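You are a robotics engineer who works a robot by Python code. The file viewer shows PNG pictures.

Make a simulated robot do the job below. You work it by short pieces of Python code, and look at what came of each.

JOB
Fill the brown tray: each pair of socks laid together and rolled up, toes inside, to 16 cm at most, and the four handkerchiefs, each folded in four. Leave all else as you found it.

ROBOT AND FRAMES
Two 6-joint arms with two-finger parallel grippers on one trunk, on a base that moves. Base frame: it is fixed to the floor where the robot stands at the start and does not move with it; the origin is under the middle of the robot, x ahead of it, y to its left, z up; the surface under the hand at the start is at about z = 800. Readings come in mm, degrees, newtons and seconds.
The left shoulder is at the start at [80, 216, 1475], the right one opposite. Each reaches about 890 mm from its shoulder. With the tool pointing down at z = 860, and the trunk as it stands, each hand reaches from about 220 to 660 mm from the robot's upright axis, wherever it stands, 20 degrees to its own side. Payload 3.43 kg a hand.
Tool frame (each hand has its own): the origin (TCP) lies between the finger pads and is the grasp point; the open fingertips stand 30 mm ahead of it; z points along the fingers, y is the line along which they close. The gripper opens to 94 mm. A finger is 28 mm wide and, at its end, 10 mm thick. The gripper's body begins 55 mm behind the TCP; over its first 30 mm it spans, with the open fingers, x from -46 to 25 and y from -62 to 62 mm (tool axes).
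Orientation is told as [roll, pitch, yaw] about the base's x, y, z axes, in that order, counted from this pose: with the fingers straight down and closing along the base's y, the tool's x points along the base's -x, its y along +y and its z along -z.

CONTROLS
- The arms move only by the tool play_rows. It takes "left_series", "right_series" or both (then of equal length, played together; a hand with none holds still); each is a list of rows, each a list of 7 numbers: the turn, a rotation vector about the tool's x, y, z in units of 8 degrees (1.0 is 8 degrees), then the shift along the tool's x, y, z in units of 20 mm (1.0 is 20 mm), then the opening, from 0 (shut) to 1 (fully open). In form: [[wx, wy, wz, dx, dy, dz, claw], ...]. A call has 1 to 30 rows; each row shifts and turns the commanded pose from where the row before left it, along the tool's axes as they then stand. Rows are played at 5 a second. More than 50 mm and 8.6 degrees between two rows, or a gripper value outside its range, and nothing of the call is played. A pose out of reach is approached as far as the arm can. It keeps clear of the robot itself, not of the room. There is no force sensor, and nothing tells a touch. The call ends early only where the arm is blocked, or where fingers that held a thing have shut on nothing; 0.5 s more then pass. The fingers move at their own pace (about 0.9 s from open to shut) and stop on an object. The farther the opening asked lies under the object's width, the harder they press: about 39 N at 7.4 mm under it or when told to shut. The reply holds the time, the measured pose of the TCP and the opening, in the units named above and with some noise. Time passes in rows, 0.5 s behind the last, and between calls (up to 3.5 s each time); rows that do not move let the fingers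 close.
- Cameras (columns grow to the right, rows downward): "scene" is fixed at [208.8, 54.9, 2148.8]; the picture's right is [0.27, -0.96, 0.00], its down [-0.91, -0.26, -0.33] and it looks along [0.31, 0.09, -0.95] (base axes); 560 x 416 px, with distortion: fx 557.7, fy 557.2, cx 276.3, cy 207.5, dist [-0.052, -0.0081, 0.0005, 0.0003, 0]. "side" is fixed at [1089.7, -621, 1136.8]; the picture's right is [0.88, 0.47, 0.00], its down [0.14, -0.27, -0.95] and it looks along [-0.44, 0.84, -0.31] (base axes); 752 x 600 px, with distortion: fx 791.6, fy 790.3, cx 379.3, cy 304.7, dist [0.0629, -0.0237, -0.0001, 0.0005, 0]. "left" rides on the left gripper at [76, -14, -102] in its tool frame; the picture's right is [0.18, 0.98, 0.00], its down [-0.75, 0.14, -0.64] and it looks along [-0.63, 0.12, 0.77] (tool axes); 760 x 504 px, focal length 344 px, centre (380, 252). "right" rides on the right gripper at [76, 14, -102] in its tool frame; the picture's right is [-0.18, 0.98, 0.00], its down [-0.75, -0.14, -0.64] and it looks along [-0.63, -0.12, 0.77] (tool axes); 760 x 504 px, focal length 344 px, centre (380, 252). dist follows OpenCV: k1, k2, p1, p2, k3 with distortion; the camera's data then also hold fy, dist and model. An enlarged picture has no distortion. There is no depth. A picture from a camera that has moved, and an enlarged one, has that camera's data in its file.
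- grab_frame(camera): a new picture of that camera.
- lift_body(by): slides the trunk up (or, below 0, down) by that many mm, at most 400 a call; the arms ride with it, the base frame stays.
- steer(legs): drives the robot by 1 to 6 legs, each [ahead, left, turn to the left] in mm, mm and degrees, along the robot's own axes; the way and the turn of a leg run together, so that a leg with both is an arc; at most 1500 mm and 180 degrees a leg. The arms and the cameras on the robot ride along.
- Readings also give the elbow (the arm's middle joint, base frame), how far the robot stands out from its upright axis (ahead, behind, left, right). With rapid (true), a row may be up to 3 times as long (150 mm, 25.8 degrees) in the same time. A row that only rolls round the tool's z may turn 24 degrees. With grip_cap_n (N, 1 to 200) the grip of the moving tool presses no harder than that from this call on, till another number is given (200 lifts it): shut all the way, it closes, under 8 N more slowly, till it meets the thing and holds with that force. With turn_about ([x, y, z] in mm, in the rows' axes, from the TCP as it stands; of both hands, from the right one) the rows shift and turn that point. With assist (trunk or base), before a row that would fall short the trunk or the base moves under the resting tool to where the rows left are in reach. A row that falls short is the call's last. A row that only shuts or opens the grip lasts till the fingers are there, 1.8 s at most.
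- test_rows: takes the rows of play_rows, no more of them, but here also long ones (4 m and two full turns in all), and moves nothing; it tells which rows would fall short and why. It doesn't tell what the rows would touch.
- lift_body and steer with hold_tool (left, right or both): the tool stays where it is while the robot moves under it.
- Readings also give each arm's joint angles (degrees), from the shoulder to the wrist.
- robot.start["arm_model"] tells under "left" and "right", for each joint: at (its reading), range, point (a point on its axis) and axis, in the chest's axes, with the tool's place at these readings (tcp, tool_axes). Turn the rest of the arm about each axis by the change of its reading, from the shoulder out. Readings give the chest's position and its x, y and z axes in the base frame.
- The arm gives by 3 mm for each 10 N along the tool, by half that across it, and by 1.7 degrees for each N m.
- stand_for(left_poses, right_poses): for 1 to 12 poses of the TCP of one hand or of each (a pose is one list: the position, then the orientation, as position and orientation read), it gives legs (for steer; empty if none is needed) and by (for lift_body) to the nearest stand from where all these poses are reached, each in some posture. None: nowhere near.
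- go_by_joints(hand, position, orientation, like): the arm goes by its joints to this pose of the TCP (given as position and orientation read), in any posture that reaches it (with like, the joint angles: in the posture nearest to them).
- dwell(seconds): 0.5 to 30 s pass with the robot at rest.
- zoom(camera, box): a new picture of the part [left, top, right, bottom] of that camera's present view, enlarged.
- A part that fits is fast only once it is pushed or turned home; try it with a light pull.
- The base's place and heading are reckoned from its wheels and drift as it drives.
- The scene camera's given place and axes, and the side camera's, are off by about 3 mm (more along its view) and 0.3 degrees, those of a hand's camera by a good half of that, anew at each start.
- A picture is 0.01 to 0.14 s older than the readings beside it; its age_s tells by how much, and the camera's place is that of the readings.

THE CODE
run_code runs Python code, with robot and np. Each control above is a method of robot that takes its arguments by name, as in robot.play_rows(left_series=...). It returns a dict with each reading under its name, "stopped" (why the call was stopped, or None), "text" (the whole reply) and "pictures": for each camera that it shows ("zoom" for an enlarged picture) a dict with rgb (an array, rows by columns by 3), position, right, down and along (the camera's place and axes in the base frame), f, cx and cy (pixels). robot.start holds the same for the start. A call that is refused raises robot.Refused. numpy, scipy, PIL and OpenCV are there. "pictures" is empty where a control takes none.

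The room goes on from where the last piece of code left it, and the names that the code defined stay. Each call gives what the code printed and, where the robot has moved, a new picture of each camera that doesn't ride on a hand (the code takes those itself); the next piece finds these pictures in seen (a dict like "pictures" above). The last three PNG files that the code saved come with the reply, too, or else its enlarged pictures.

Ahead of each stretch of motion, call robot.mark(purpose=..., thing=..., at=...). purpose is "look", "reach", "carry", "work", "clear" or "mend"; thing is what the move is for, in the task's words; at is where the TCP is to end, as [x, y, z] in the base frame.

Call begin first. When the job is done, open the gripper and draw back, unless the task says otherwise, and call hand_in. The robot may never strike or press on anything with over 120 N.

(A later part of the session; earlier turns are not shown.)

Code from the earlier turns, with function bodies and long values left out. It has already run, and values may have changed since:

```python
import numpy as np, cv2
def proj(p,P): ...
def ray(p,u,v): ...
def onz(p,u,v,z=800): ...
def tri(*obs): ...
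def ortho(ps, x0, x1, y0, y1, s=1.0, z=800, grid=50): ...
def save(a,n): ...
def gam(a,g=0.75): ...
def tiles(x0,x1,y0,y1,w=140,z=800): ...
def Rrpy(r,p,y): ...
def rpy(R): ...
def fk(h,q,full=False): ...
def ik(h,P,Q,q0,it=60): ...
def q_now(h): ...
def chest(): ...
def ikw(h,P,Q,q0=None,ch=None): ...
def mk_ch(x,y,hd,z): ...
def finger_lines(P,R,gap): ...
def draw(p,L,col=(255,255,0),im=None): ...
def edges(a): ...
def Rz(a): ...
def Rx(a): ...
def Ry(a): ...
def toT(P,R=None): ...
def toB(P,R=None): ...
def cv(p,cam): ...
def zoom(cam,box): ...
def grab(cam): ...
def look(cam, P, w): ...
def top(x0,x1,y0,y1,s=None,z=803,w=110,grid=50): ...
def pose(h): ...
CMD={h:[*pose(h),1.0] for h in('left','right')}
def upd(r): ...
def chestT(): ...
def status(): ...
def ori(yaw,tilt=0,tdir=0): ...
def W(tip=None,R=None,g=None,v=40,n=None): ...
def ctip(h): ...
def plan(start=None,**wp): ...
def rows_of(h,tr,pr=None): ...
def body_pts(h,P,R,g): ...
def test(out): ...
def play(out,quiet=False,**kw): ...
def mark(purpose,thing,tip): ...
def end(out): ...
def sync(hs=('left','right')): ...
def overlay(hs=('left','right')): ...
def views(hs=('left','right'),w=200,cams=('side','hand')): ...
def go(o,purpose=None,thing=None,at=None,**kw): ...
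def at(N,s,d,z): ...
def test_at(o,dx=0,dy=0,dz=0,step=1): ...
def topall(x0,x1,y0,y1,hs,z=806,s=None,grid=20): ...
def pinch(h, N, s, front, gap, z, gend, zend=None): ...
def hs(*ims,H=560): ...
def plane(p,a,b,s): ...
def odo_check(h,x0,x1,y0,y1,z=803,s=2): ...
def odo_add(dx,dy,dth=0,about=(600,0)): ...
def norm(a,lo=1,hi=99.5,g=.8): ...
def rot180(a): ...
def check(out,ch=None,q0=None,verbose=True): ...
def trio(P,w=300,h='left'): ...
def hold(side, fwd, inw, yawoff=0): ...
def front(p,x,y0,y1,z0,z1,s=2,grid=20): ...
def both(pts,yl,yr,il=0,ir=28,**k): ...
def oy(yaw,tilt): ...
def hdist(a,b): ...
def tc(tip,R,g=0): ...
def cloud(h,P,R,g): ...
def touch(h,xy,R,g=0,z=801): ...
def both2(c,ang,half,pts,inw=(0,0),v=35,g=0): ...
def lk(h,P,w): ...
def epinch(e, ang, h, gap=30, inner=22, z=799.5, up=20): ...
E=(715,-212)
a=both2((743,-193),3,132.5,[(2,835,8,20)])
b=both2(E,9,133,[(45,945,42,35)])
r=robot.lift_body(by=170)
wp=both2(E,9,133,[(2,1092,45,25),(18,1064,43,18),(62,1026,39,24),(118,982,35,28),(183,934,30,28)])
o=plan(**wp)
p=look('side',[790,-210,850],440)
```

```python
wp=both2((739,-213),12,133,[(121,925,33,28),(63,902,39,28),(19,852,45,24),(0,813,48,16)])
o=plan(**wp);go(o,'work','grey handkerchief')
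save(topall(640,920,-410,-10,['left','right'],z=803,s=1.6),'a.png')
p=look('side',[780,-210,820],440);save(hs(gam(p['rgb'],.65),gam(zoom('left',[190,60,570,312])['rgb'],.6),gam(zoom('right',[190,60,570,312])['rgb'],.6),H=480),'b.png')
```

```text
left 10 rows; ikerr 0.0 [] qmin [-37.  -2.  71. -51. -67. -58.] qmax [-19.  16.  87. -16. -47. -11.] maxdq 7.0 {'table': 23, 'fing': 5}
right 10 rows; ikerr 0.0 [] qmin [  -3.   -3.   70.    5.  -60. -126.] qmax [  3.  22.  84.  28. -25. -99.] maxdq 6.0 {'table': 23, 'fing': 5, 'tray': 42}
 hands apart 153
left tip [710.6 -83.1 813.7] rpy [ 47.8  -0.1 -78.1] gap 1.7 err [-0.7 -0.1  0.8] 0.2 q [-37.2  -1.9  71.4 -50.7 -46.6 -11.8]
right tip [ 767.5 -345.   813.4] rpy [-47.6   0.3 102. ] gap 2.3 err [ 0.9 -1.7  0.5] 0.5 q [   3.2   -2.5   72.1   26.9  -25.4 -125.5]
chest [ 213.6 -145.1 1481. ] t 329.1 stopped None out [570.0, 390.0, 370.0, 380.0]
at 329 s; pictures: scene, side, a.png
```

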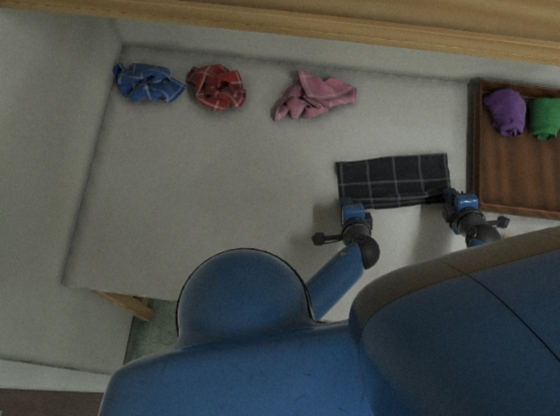

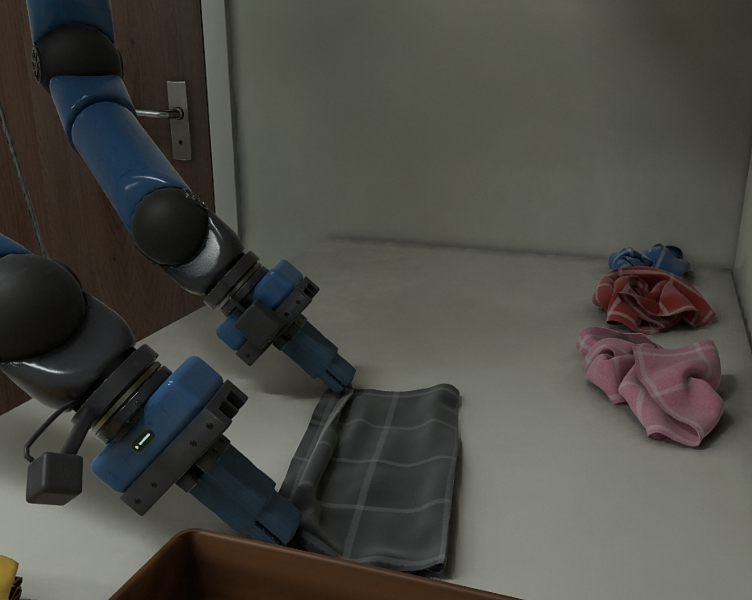

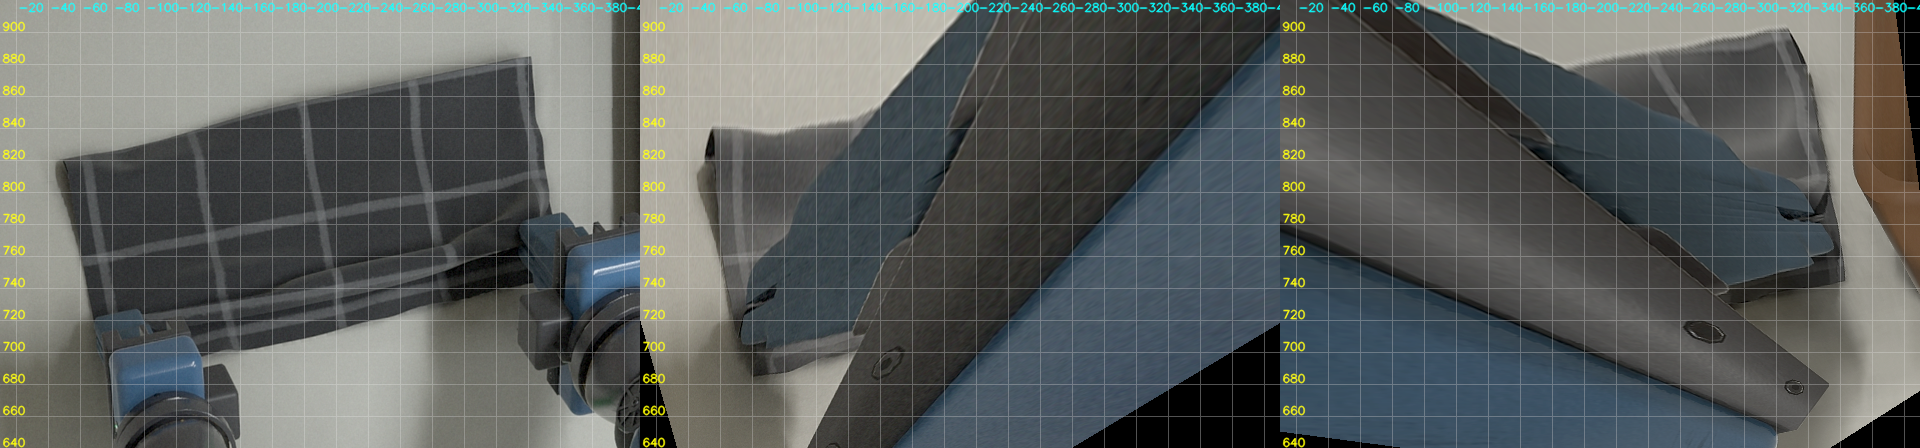

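```python
p=look('side',[770,-220,815],250);save(gam(p['rgb'],.55),'a.png')
save(top(670,900,-380,-30,3.4,806,w=80,grid=20),'b.png')
save(hs(gam(zoom('left',[190,60,570,312])['rgb'],.6),gam(zoom('right',[190,60,570,312])['rgb'],.6),H=480),'c.png')
```

```text
at 329 s; pictures: a.png, b.png, c.png
```

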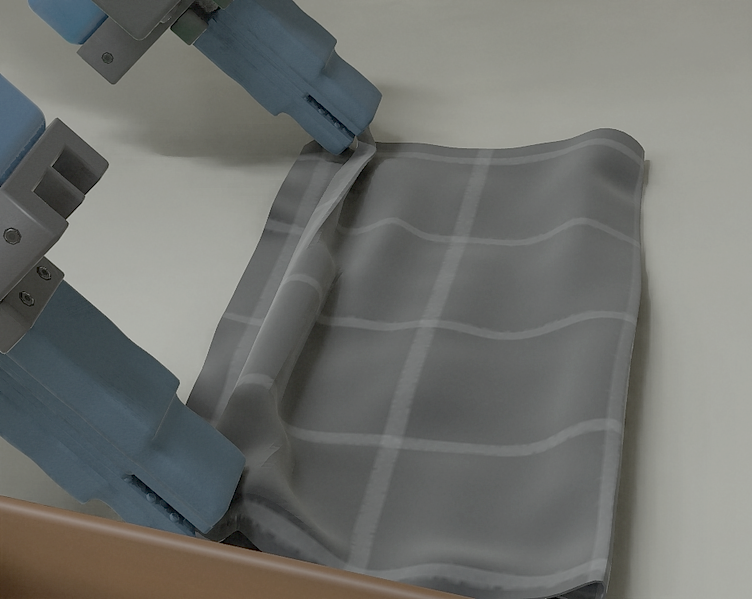

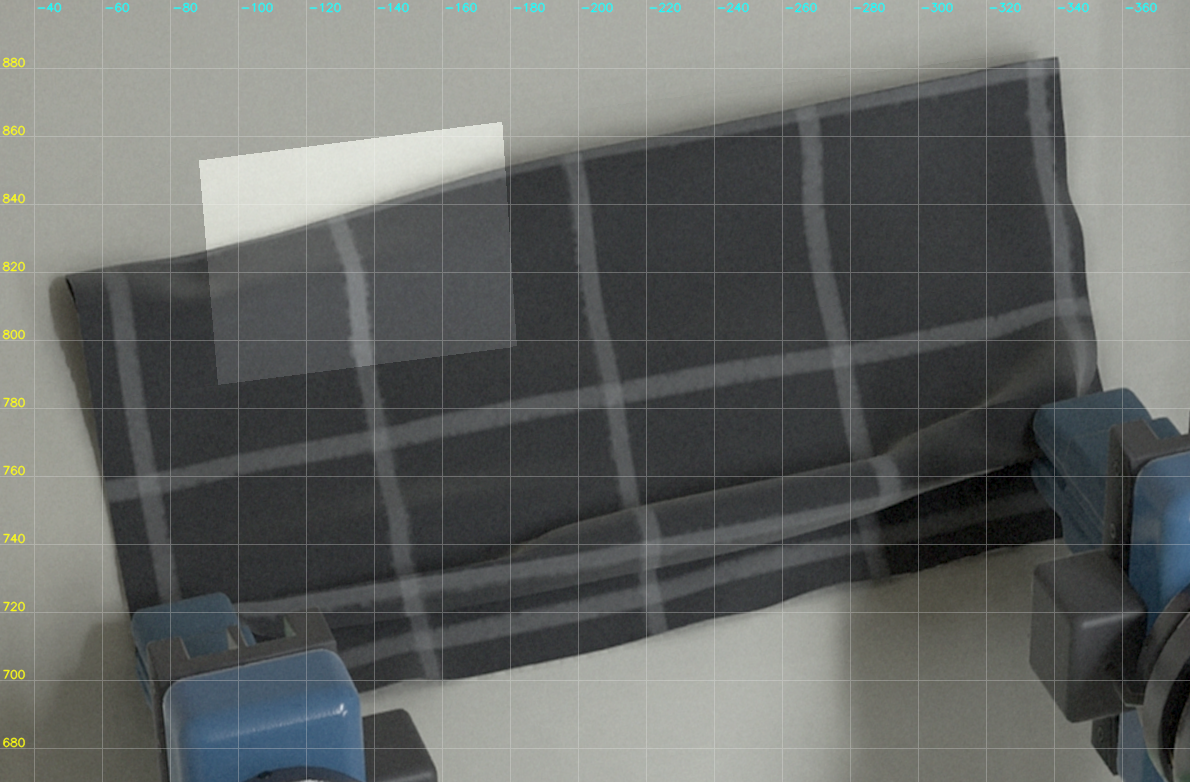

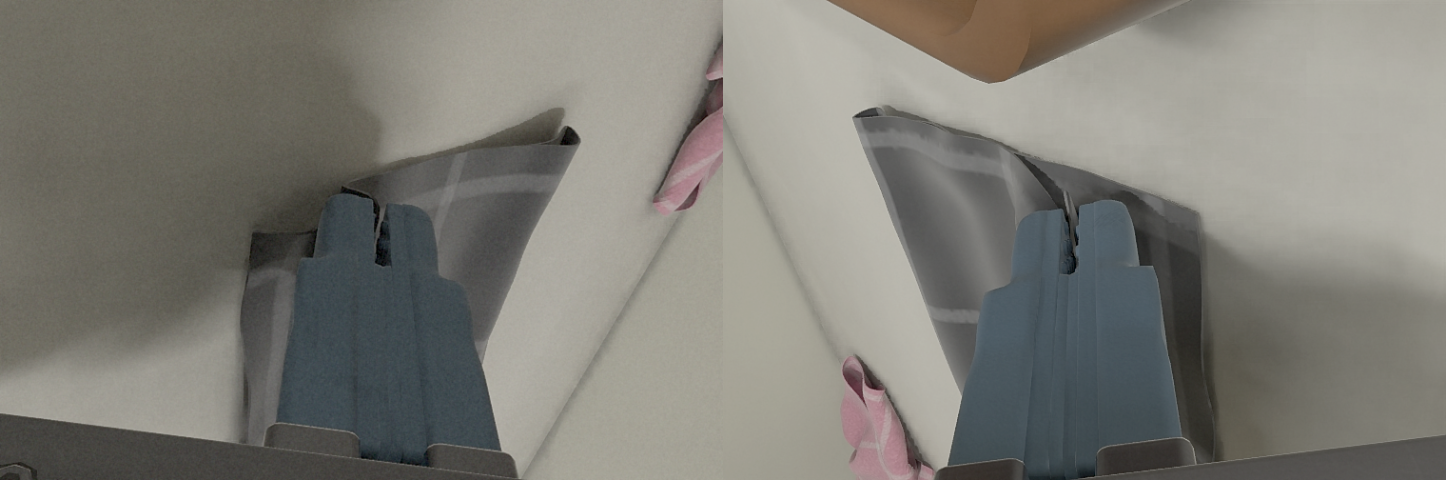

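```python
wp=both2((739,-213),12,133,[(-10,810,48,8)])
x=both2((739,-213),12,133,[(-12,811,48)],g=14);y=both2((739,-213),12,133,[(-45,838,46,20)],g=16)
for h in wp: x[h][0]['n']=2;wp[h]+=x[h]+y[h]
o=plan(**wp);go(o,'clear','grey handkerchief')
r=robot.lift_body(by=-172,hold_tool='both');upd(r);sync();status()
p=look('side',[780,-220,815],330);save(gam(p['rgb'],.55),'a.png')
save(top(670,900,-380,-30,3.4,804,w=80,grid=20),'b.png')
```

```text
left 6 rows; ikerr 0.0 [] qmin [-43.  -8.  71. -52. -55. -14.] qmax [-38.  -2.  83. -46. -47.  -9.] maxdq 6.0 {'table': 20, 'fing': 0}
right 6 rows; ikerr 0.0 [] qmin [   3.  -11.   72.   24.  -33. -128.] qmax [   5.   -4.   86.   29.  -25. -123.] maxdq 7.0 {'table': 20, 'fing': 0, 'tray': 42}
 hands apart 153
left tip [666.7 -91.8 839.1] rpy [ 46.    0.2 -78.2] gap 17.2 err [-0.6  0.5  1.1] 0.3 q [-43.3  -7.9  83.5 -46.1 -55.6 -14.4]
right tip [ 723.5 -353.7  838.9] rpy [-46.    0.1 101.9] gap 16.8 err [ 0.8 -1.2  0.9] 0.1 q [   5.5  -10.6   86.    23.6  -33.  -122.7]
chest [ 213.3 -144.9 1480.9] t 331.3 stopped None out [530.0, 390.0, 370.0, 380.0]
left tip [666.3 -91.7 839.7] rpy [ 45.9   0.2 -78.2] gap 17.2 err [0. 0. 0.] 0.0 q [-43.3 -10.4 117.3 -37.2 -79.3 -36.7]
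right tip [ 723.4 -354.   839.2] rpy [-46.    0.1 101.9] gap 16.8 err [0. 0. 0.] 0.0 q [   5.5  -13.4  119.8   14.2  -62.5 -109.3]
chest [ 213.6 -145.  1309.5] t 334.4 stopped None out [530.0, 390.0, 370.0, 380.0]
at 334 s; pictures: scene, side, a.png, b.png
```

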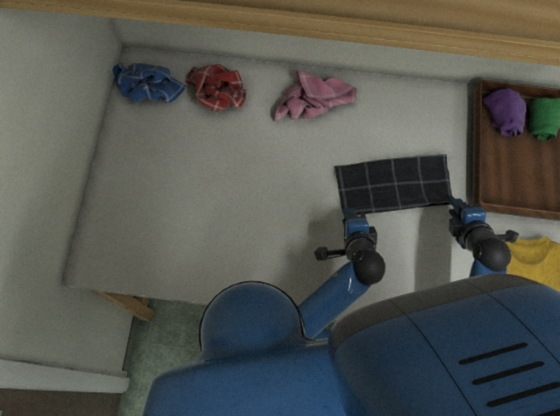

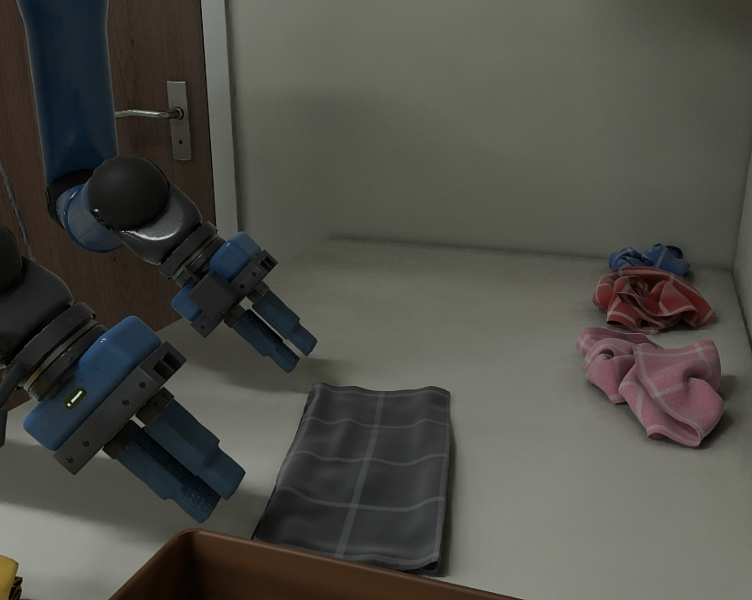

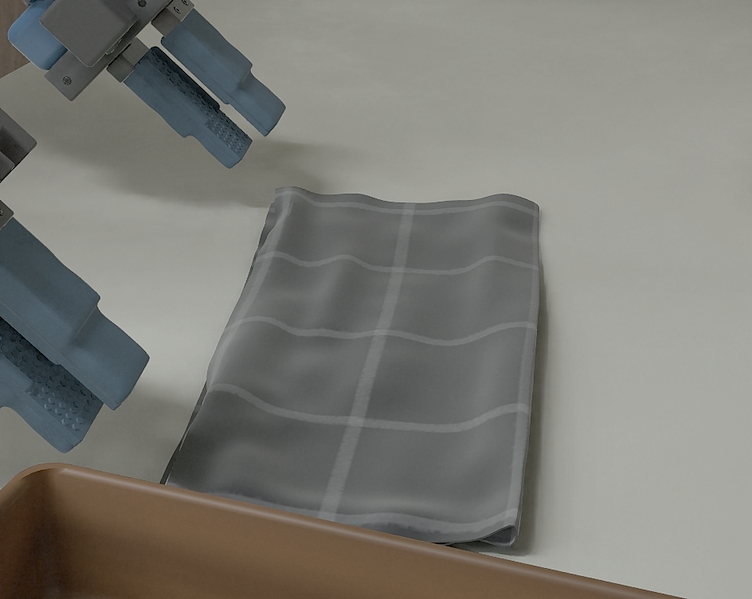

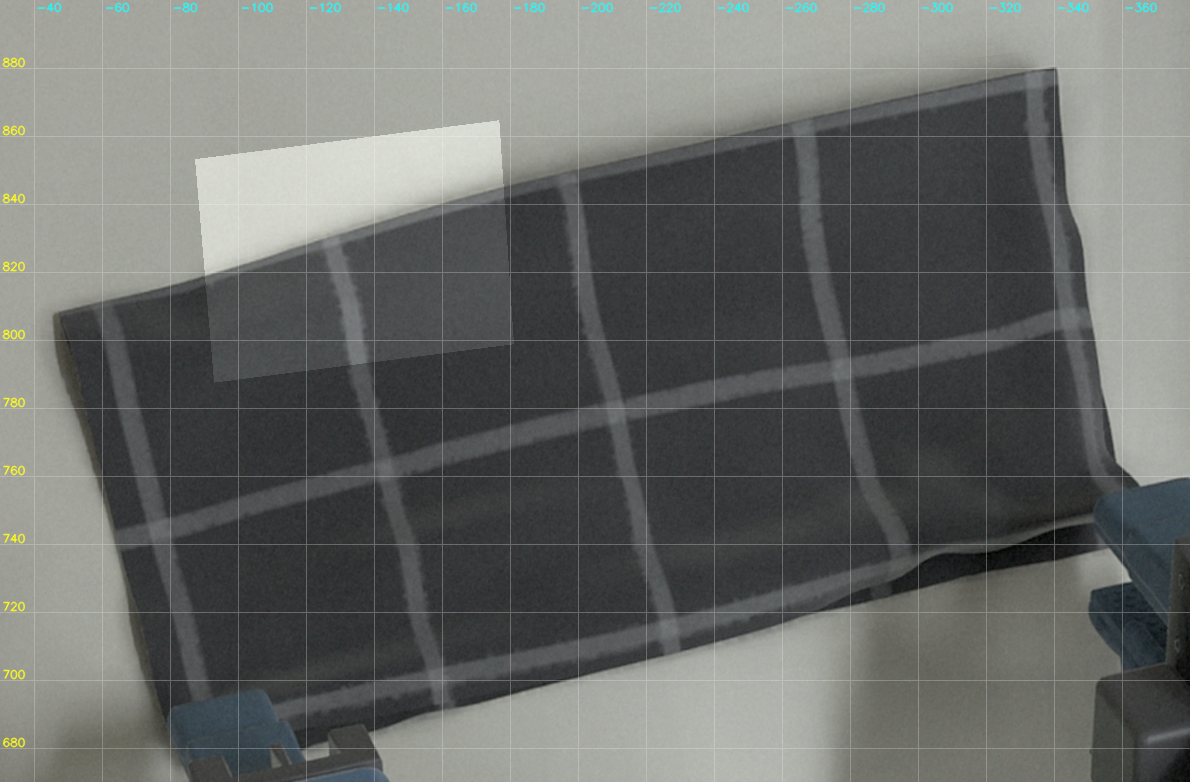

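```python
save(top(890,1110,-110,160,4.2,806,w=70,grid=20),'a.png')
p=look('side',[1000,20,815],260);save(gam(p['rgb'],.7),'b.png')
```

```text
at 334 s; pictures: a.png, b.png
```

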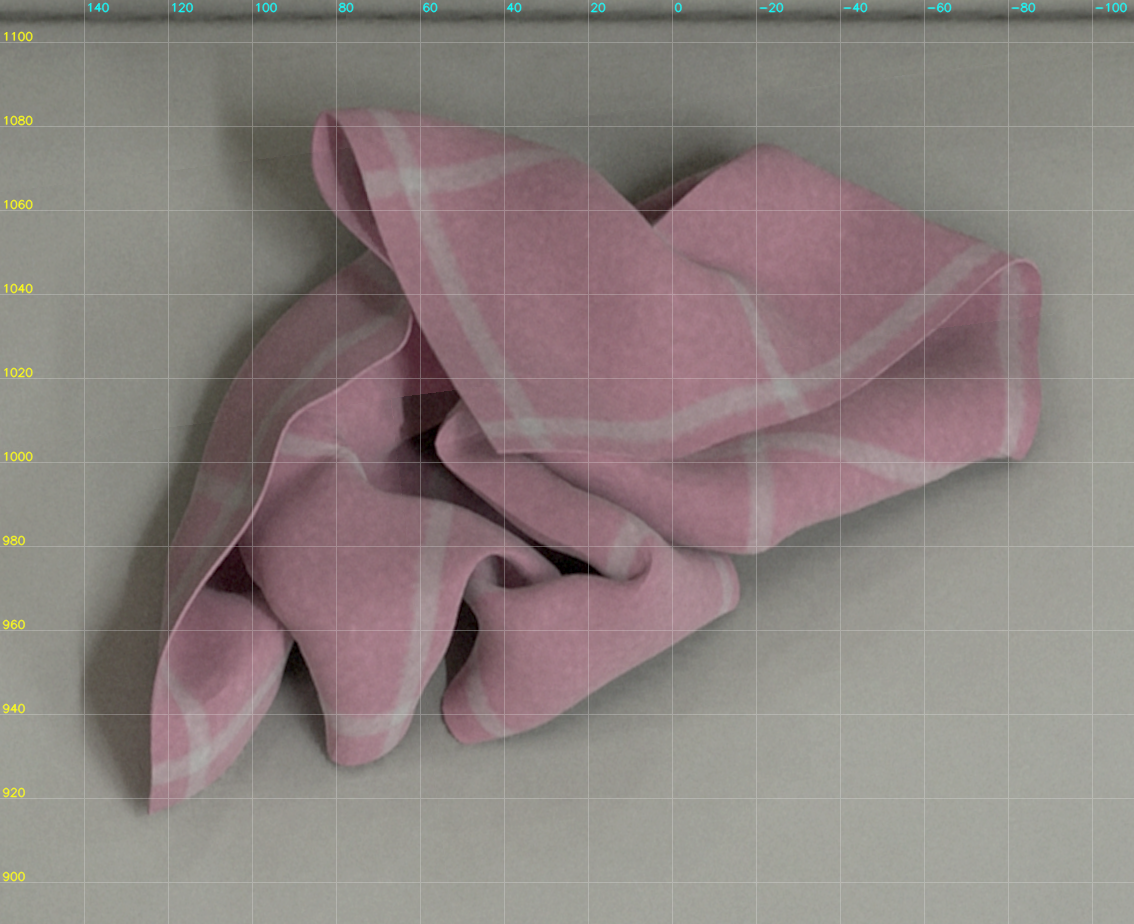

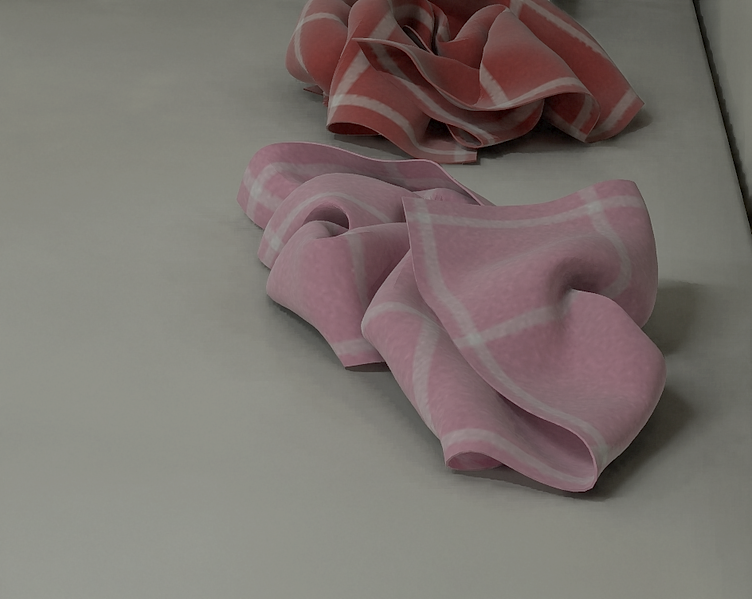

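```python
def P2(e,ang,d,z,s=0):
    n=np.array([np.cos(np.radians(ang)),np.sin(np.radians(ang))]);a=np.array([-n[1],n[0]]);return (*(np.array(e,float)+d*n+s*a),z)
e=(810,-350);ang=101
o=plan(right=[W((745,-352,868),ori(70,32,12),28,v=35),W(P2(e,ang,8,845),ori(ang-90,3,ang),38,v=35)],
       left=[W((680,0,885),hold('left',42,0,8),30,v=35),W((740,215,905),hold('left',38,0,0),40,v=45)])
go(o,'reach','grey handkerchief',at=P2(e,ang,10,800))
save(hs(gam(ortho(grab('right'),740,890,-390,-290,4,803,10),.6),gam(look('side',[810,-345,810],200)['rgb'],.6),H=600),'a.png')
for tl in (20,28,35):
    print(tl);check({'right':[tc(P2((741,-63),103.7,-27,813),ori(13.7,tl,-76.3))],'left':[CMD['left']]})
```

```text
right 13 rows; ikerr 0.0 [] qmin [  -2.  -11.   80.    0. -110.  -99.] qmax [  4.  29. 121.  11. -69.  -9.] maxdq 9.0 {'table': 67, 'fing': 34, 'tray': 34}
left 13 rows; ikerr 0.0 [] qmin [ -39.  -14.  121.  -34.  -88. -111.] qmax [ 26.   2. 133.  16. -79. -42.] maxdq 7.0 {'table': 68, 'fing': 38}
 hands apart 172
left tip [738.8 215.1 904. ] rpy [ 38.1  -0.3 -90. ] gap 38.9 err [-1.3  0.2 -1. ] 0.3 q [  26.4    1.4  121.3   16.   -87.7 -111.6]
right tip [ 808.1 -342.   844.3] rpy [ 2.8  0.1 11. ] gap 38.0 err [-0.3  0.2 -0.7] 0.2 q [  -1.3   28.8   80.3    2.9 -109.7   -9.1]
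chest [ 212.9 -145.3 1309.5] t 337.7 stopped None out [650.0, 390.0, 470.0, 380.0]
20
right 1 rows; ikerr 0.0 [] qmin [ -39.   35.   61.  -19. -104.   22.] qmax [ -39.   35.   61.  -19. -104.   22.] maxdq 0.0 {'table': 71, 'fing': 9}
left 1 rows; ikerr 0.0 [] qmin [  26.    2.  121.   16.  -88. -111.] qmax [  26.    2.  121.   16.  -88. -111.] maxdq 0.0 {'table': 83, 'fing': 86}
 hands apart 125
28
right 1 rows; ikerr 0.0 [] qmin [ -42.   39.   53.  -25. -104.   24.] qmax [ -42.   39.   53.  -25. -104.   24.] maxdq 0.0 {'table': 58, 'fing': 8}
left 1 rows; ikerr 0.0 [] qmin [  26.    2.  121.   16.  -88. -111.] qmax [  26.    2.  121.   16.  -88. -111.] maxdq 0.0 {'table': 83, 'fing': 86}
 hands apart 96
35
right 1 rows; ikerr 0.0 [] qmin [ -44.   42.   43.  -31. -103.   28.] qmax [ -44.   42.   43.  -31. -103.   28.] maxdq 0.0 {'table': 47, 'fing': 7}
left 1 rows; ikerr 0.0 [] qmin [  26.    2.  121.   16.  -88. -111.] qmax [  26.    2.  121.   16.  -88. -111.] maxdq 0.0 {'table': 83, 'fing': 86}
 hands apart 73
at 338 s; pictures: scene, side, a.png
```

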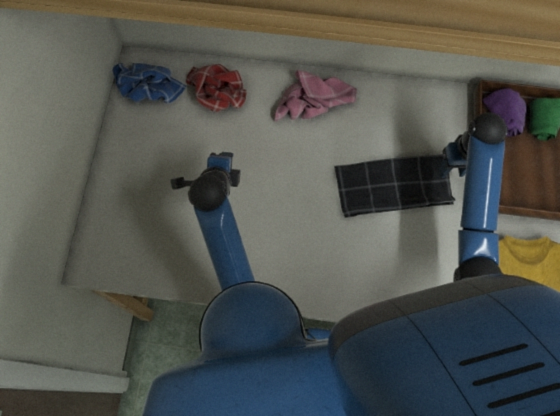

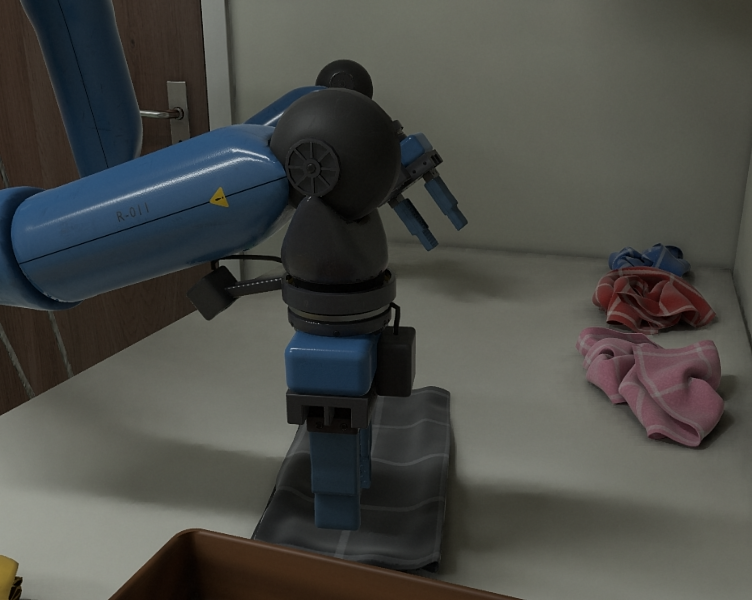

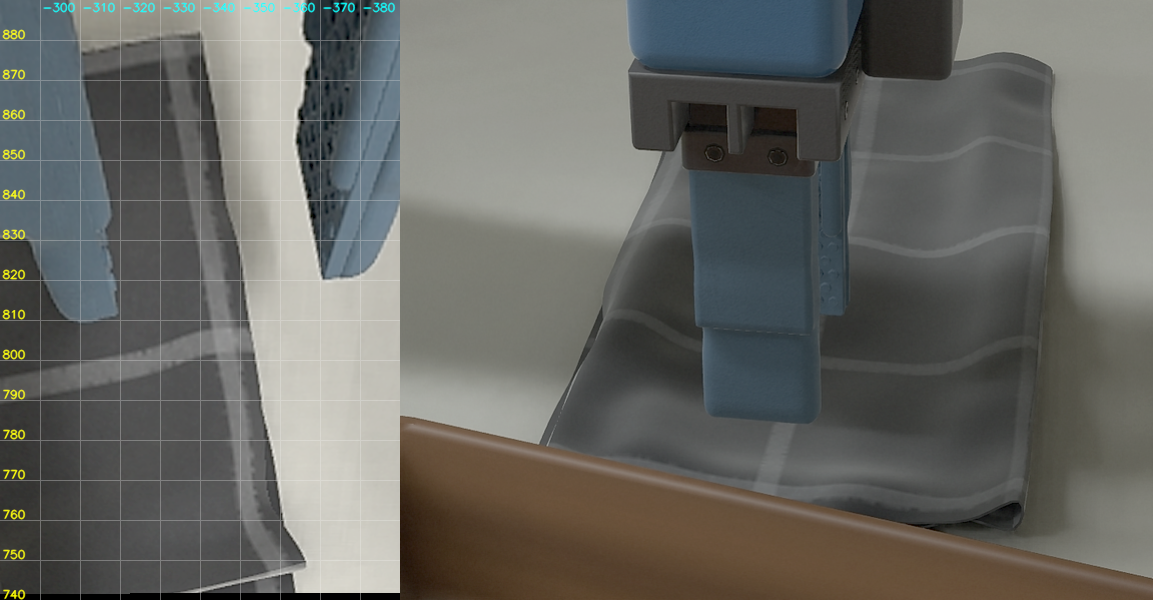

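```python
def epinch2(e,ang,yaw,inner=29,gap=38,z=798.8):
    R1=ori(yaw,2.2,ang);R2=ori(yaw,3.5,ang)
    return [W(P2(e,ang,inner-gap/2,z+14),R1,gap,v=22),W(P2(e,ang,inner-gap/2,z),R1,gap,v=9),W(P2(e,ang,inner-6,z),R2,12,n=3),W(P2(e,ang,inner-2,z),R2,0,n=1),W(None,None,0,n=1)]
e=(811,-352);ang=101
o=plan(right=epinch2(e,ang,11)+[W(P2(e,ang,30,815),ori(11,0),0,v=10)]);go(o,'reach','grey handkerchief',at=P2(e,ang,27,800))
save(hs(gam(zoom('right',[190,60,570,312])['rgb'],.6),gam(look('side',[810,-330,810],200)['rgb'],.6),H=560),'a.png')
```

```text
right 10 rows; ikerr 0.0 [] qmin [  -5.   27.   74.   -0. -106.   -9.] qmax [  -1.   28.   78.    4. -102.   -7.] maxdq 2.0 {'table': 79, 'fing': -2, 'tray': 30}
left tip [739.  215.6 903.9] rpy [ 38.1  -0.3 -90. ] gap 38.9 err [-1.1  0.7 -1.1] 0.3 q [  26.4    1.4  121.4   15.9  -87.7 -111.5]
right tip [ 805.4 -322.3  814.1] rpy [-0.3  0.1 11. ] gap 2.3 err [ 0.1  0.4 -0.9] 0.3 q [  -4.8   27.2   77.5   -0.3 -104.8   -6.6]
chest [ 213.2 -144.6 1309.5] t 340.2 stopped None out [640.0, 390.0, 470.0, 380.0]
at 340 s; pictures: scene, side, a.png
```

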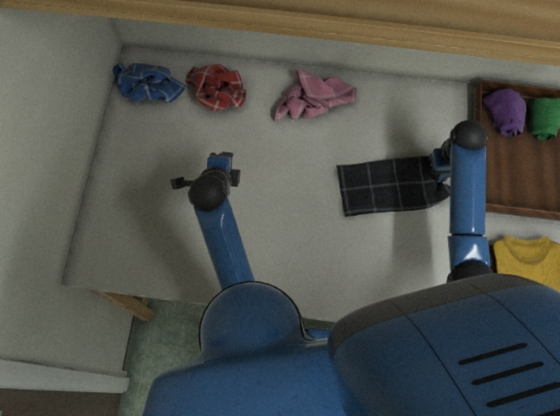

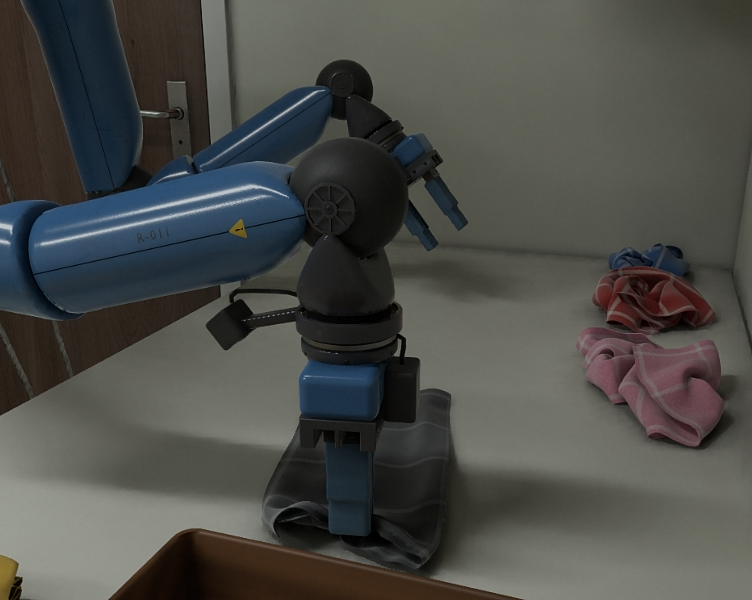

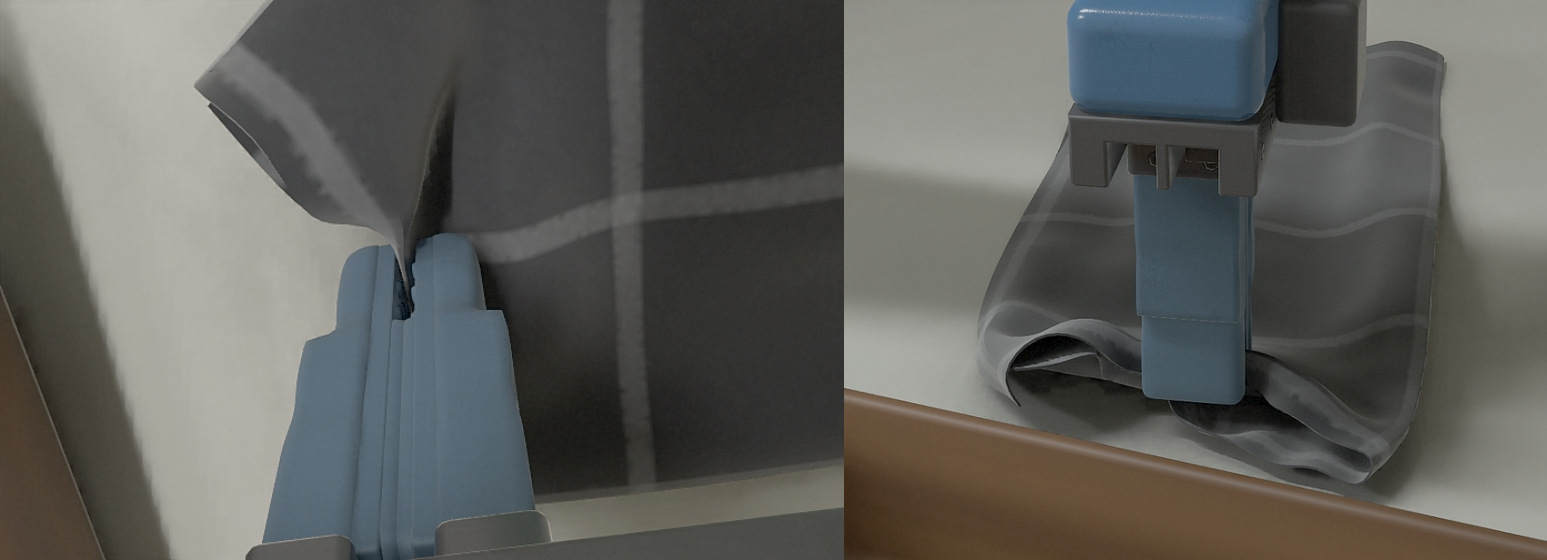

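```python
save(gam(look('side',[806,-330,808],90)['rgb'],.5),'a.png');save(gam(zoom('right',[300,130,440,222])['rgb'],.5),'b.png')
save(top(670,900,-380,-30,3,804,w=80,grid=20),'c.png')
```

```text
at 340 s; pictures: a.png, b.png, c.png
```

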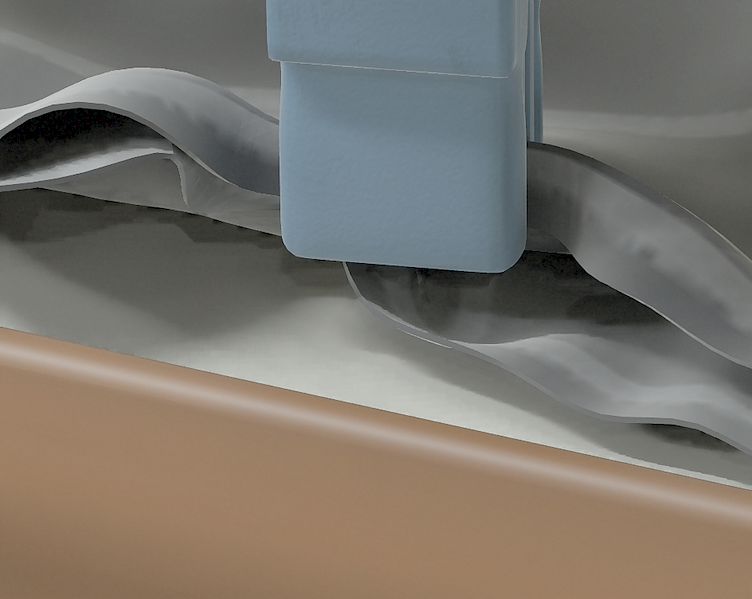

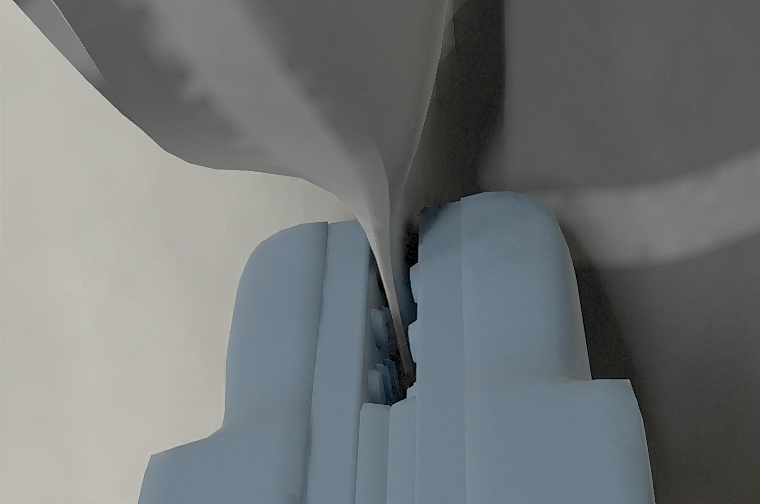

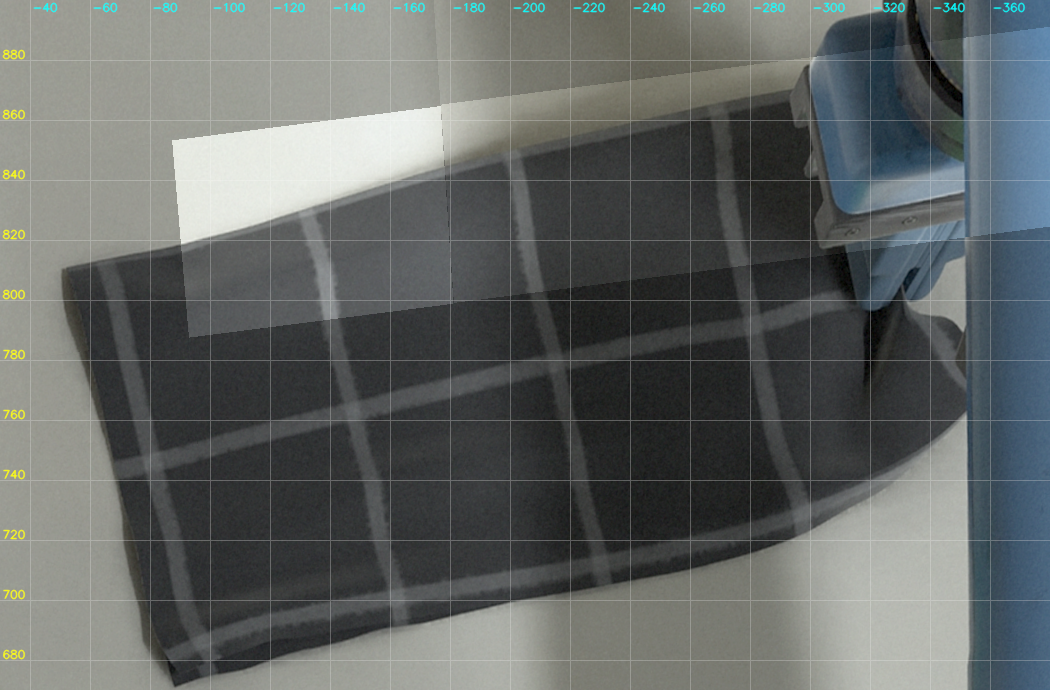

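```python
f0=(748.3,-94.2);fa=-76
def FP(d,z,t,v=25,g=0,s=0): return W(P2(f0,fa,d,z,s),ori(14,t,fa),g,v=v)
o=plan(right=[FP(226,846,3,20),FP(186,878,10),FP(125,890,18),FP(70,876,24)])
go(o,'work','grey handkerchief',at=P2(f0,fa,0,812))
save(hs(gam(grab('right')['rgb'],.6),gam(look('side',[770,-170,830],260)['rgb'],.55),H=560),'a.png');save(gam(look('left',[770,-170,830],330)['rgb'],.55),'b.png')
```

```text
right 9 rows; ikerr 8.8 [4, 5, 6, 7] qmin [ -33.   27.   77.  -25. -115.   -8.] qmax [  -6.   32.   87.   -2. -108.    9.] maxdq 4.0 {'fing': 33, 'tray': 75}
NOT PLAYED: right hand would fall short: row 5, 6 (row 5: joint 5 at its end (1 is at the shoulder); short by 8.0 mm and 1.0 degrees; another posture of the arm reaches the last pose; with assist the robot looks for a place from which the rows are in reach)
Traceback (most recent call last):
  File "code122", line 4, in <module>
    go(o,'work','grey handkerchief',at=P2(f0,fa,0,812))
    ~~^^^^^^^^^^^^^^^^^^^^^^^^^^^^^^^^^^^^^^^^^^^^^^^^^
  File "code13", line 7, in go
    print('NOT PLAYED:',r['text'][:900]);raise RuntimeError('test')
                                         ^^^^^^^^^^^^^^^^^^^^^^^^^^
RuntimeError: test
at 340 s; pictures: scene, side
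```

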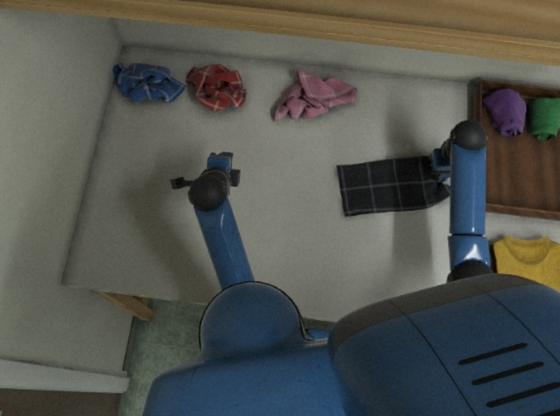

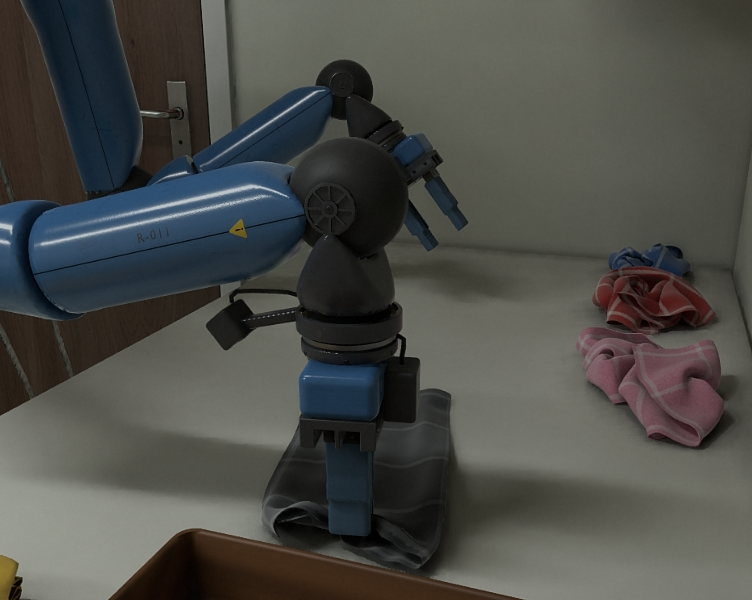

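```python
def FP(d,z,t,v=25,g=0,s=0,lean=0): return W(P2(f0,fa,d,z,s),Rz(fa+90)@Ry(-lean)@Rz(-fa-90)@ori(fa+90,t,fa),g,v=v)
o=plan(right=[FP(226,846,3,20),FP(186,874,10,lean=3),FP(125,884,17,lean=4),FP(70,872,24,lean=3)])
go(o,'work','grey handkerchief',at=P2(f0,fa,0,812))
save(hs(gam(grab('right')['rgb'],.6),gam(look('side',[770,-170,830],260)['rgb'],.55),H=560),'a.png');save(gam(look('left',[770,-170,830],330)['rgb'],.55),'b.png')
```

```text
right 9 rows; ikerr 0.0 [] qmin [ -34.   26.   79.  -26. -114.   -8.] qmax [  -6.   30.   90.   -2. -108.   10.] maxdq 5.0 {'fing': 33, 'tray': 75}
left tip [739.3 215.6 903.5] rpy [ 38.1  -0.3 -90. ] gap 38.9 err [-0.8  0.7 -1.5] 0.3 q [  26.4    1.4  121.4   15.9  -87.7 -111.5]
right tip [ 765.6 -161.2  870.5] rpy [-24.   -3.1  14. ] gap 2.0 err [ 0.3  0.9 -1.5] 0.1 q [ -33.7   30.1   79.3  -25.6 -112.7   10.7]
chest [ 213.6 -144.3 1309.5] t 342.6 stopped None out [590.0, 390.0, 470.0, 380.0]
at 343 s; pictures: scene, side, a.png, b.png
```

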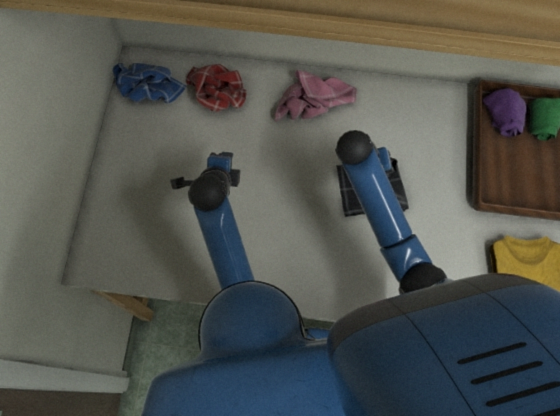

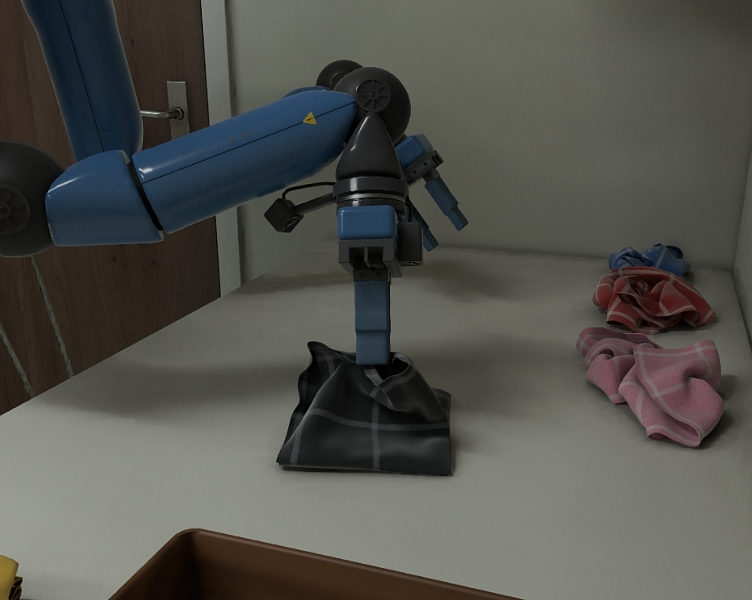

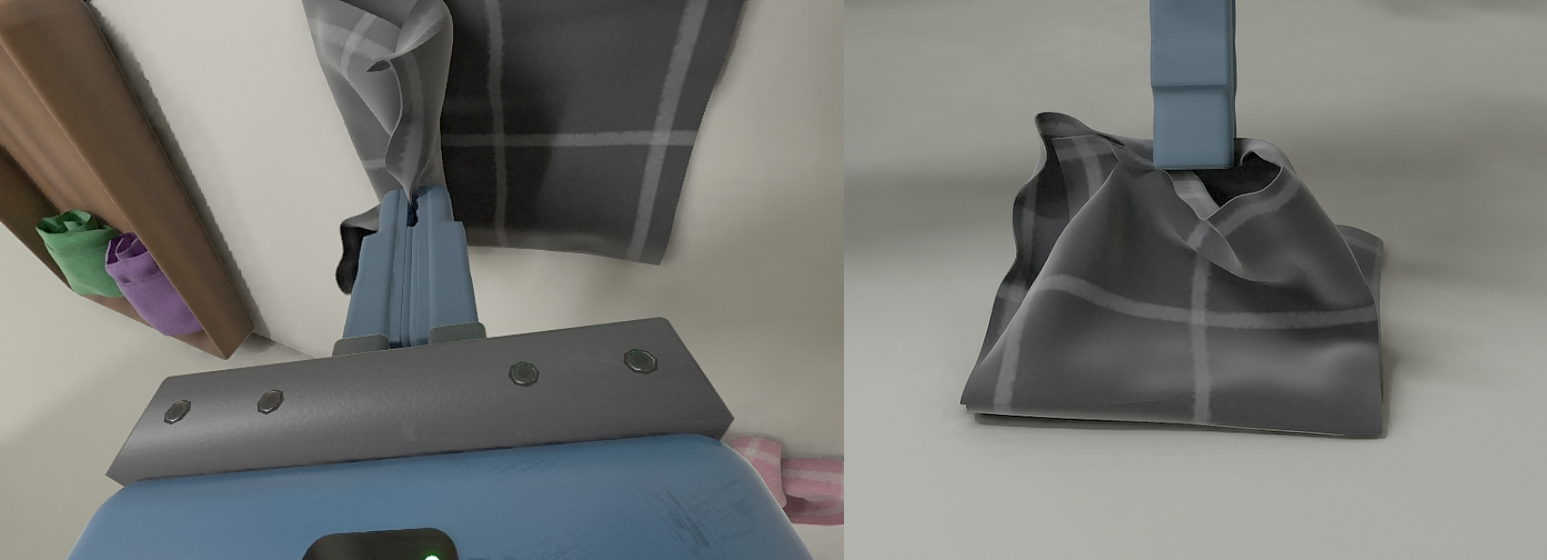

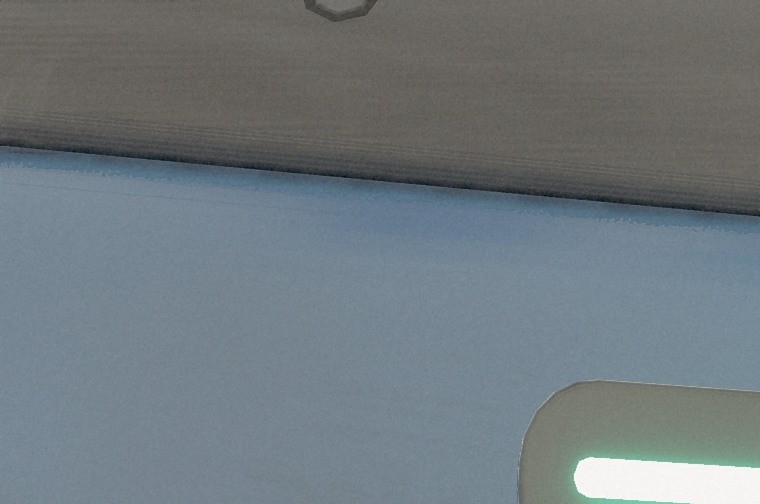

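```python
save(gam(look('side',[765,-170,845],170)['rgb'],.5),'a.png');save(gam(zoom('right',[200,0,600,265])['rgb'],.55),'b.png')
save(top(660,880,-290,-30,3,830,w=80,grid=20),'c.png')
```

```text
at 343 s; pictures: a.png, b.png, c.png
```

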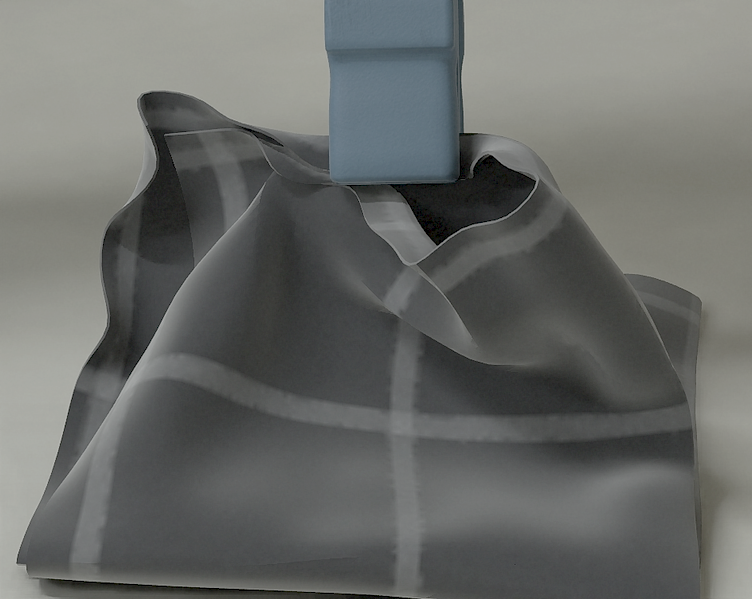

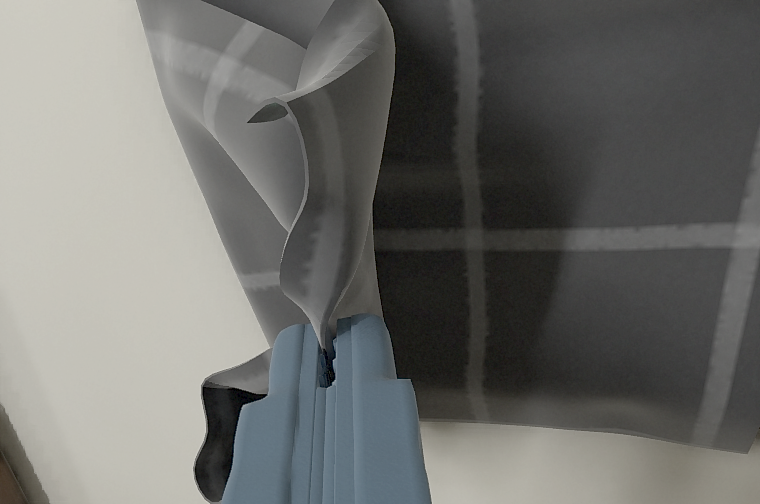

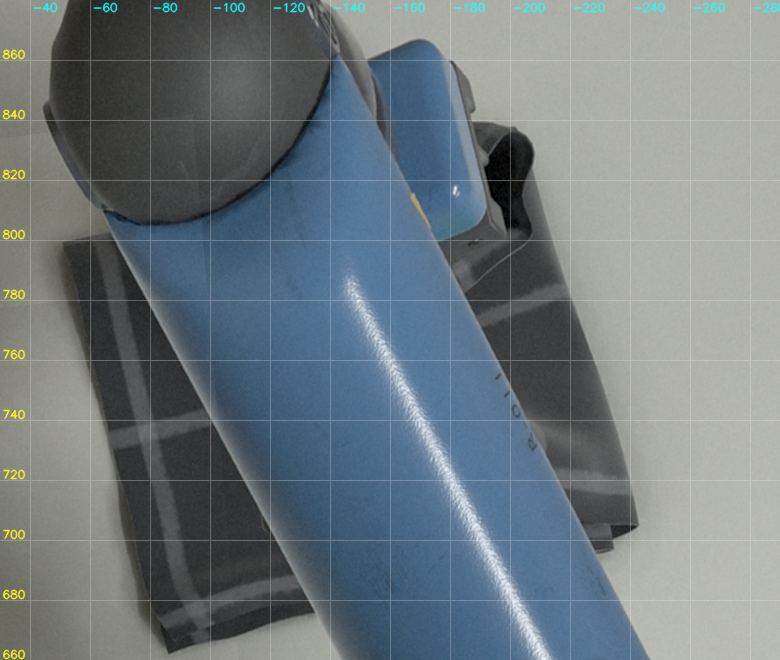

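```python
o=plan(right=[FP(32,842,30,20),FP(2,815,34,14)])
go(o,'work','grey handkerchief')
save(hs(gam(grab('right')['rgb'],.6),gam(look('side',[760,-130,815],230)['rgb'],.55),H=560),'a.png')
save(topall(650,880,-290,-30,['right'],z=806,s=2.8),'c.png')
```

```text
right 6 rows; ikerr 0.0 [] qmin [ -43.   32.   48.  -30. -112.   13.] qmax [ -36.   40.   74.  -27. -104.   25.] maxdq 6.0 {'table': 50, 'fing': 9}
left tip [739.2 215.3 903.6] rpy [ 38.1  -0.2 -90. ] gap 38.9 err [-0.8  0.3 -1.4] 0.2 q [  26.4    1.4  121.3   15.9  -87.7 -111.5]
right tip [748.8 -95.6 813.9] rpy [-34.2  -0.   13.9] gap 2.0 err [-0.   0.6 -1.2] 0.2 q [ -43.2   40.5   47.3  -30.4 -103.8   25.7]
chest [ 213.6 -145.  1309.5] t 344.4 stopped None out [570.0, 390.0, 470.0, 380.0]
at 344 s; pictures: scene, side, a.png, c.png
```

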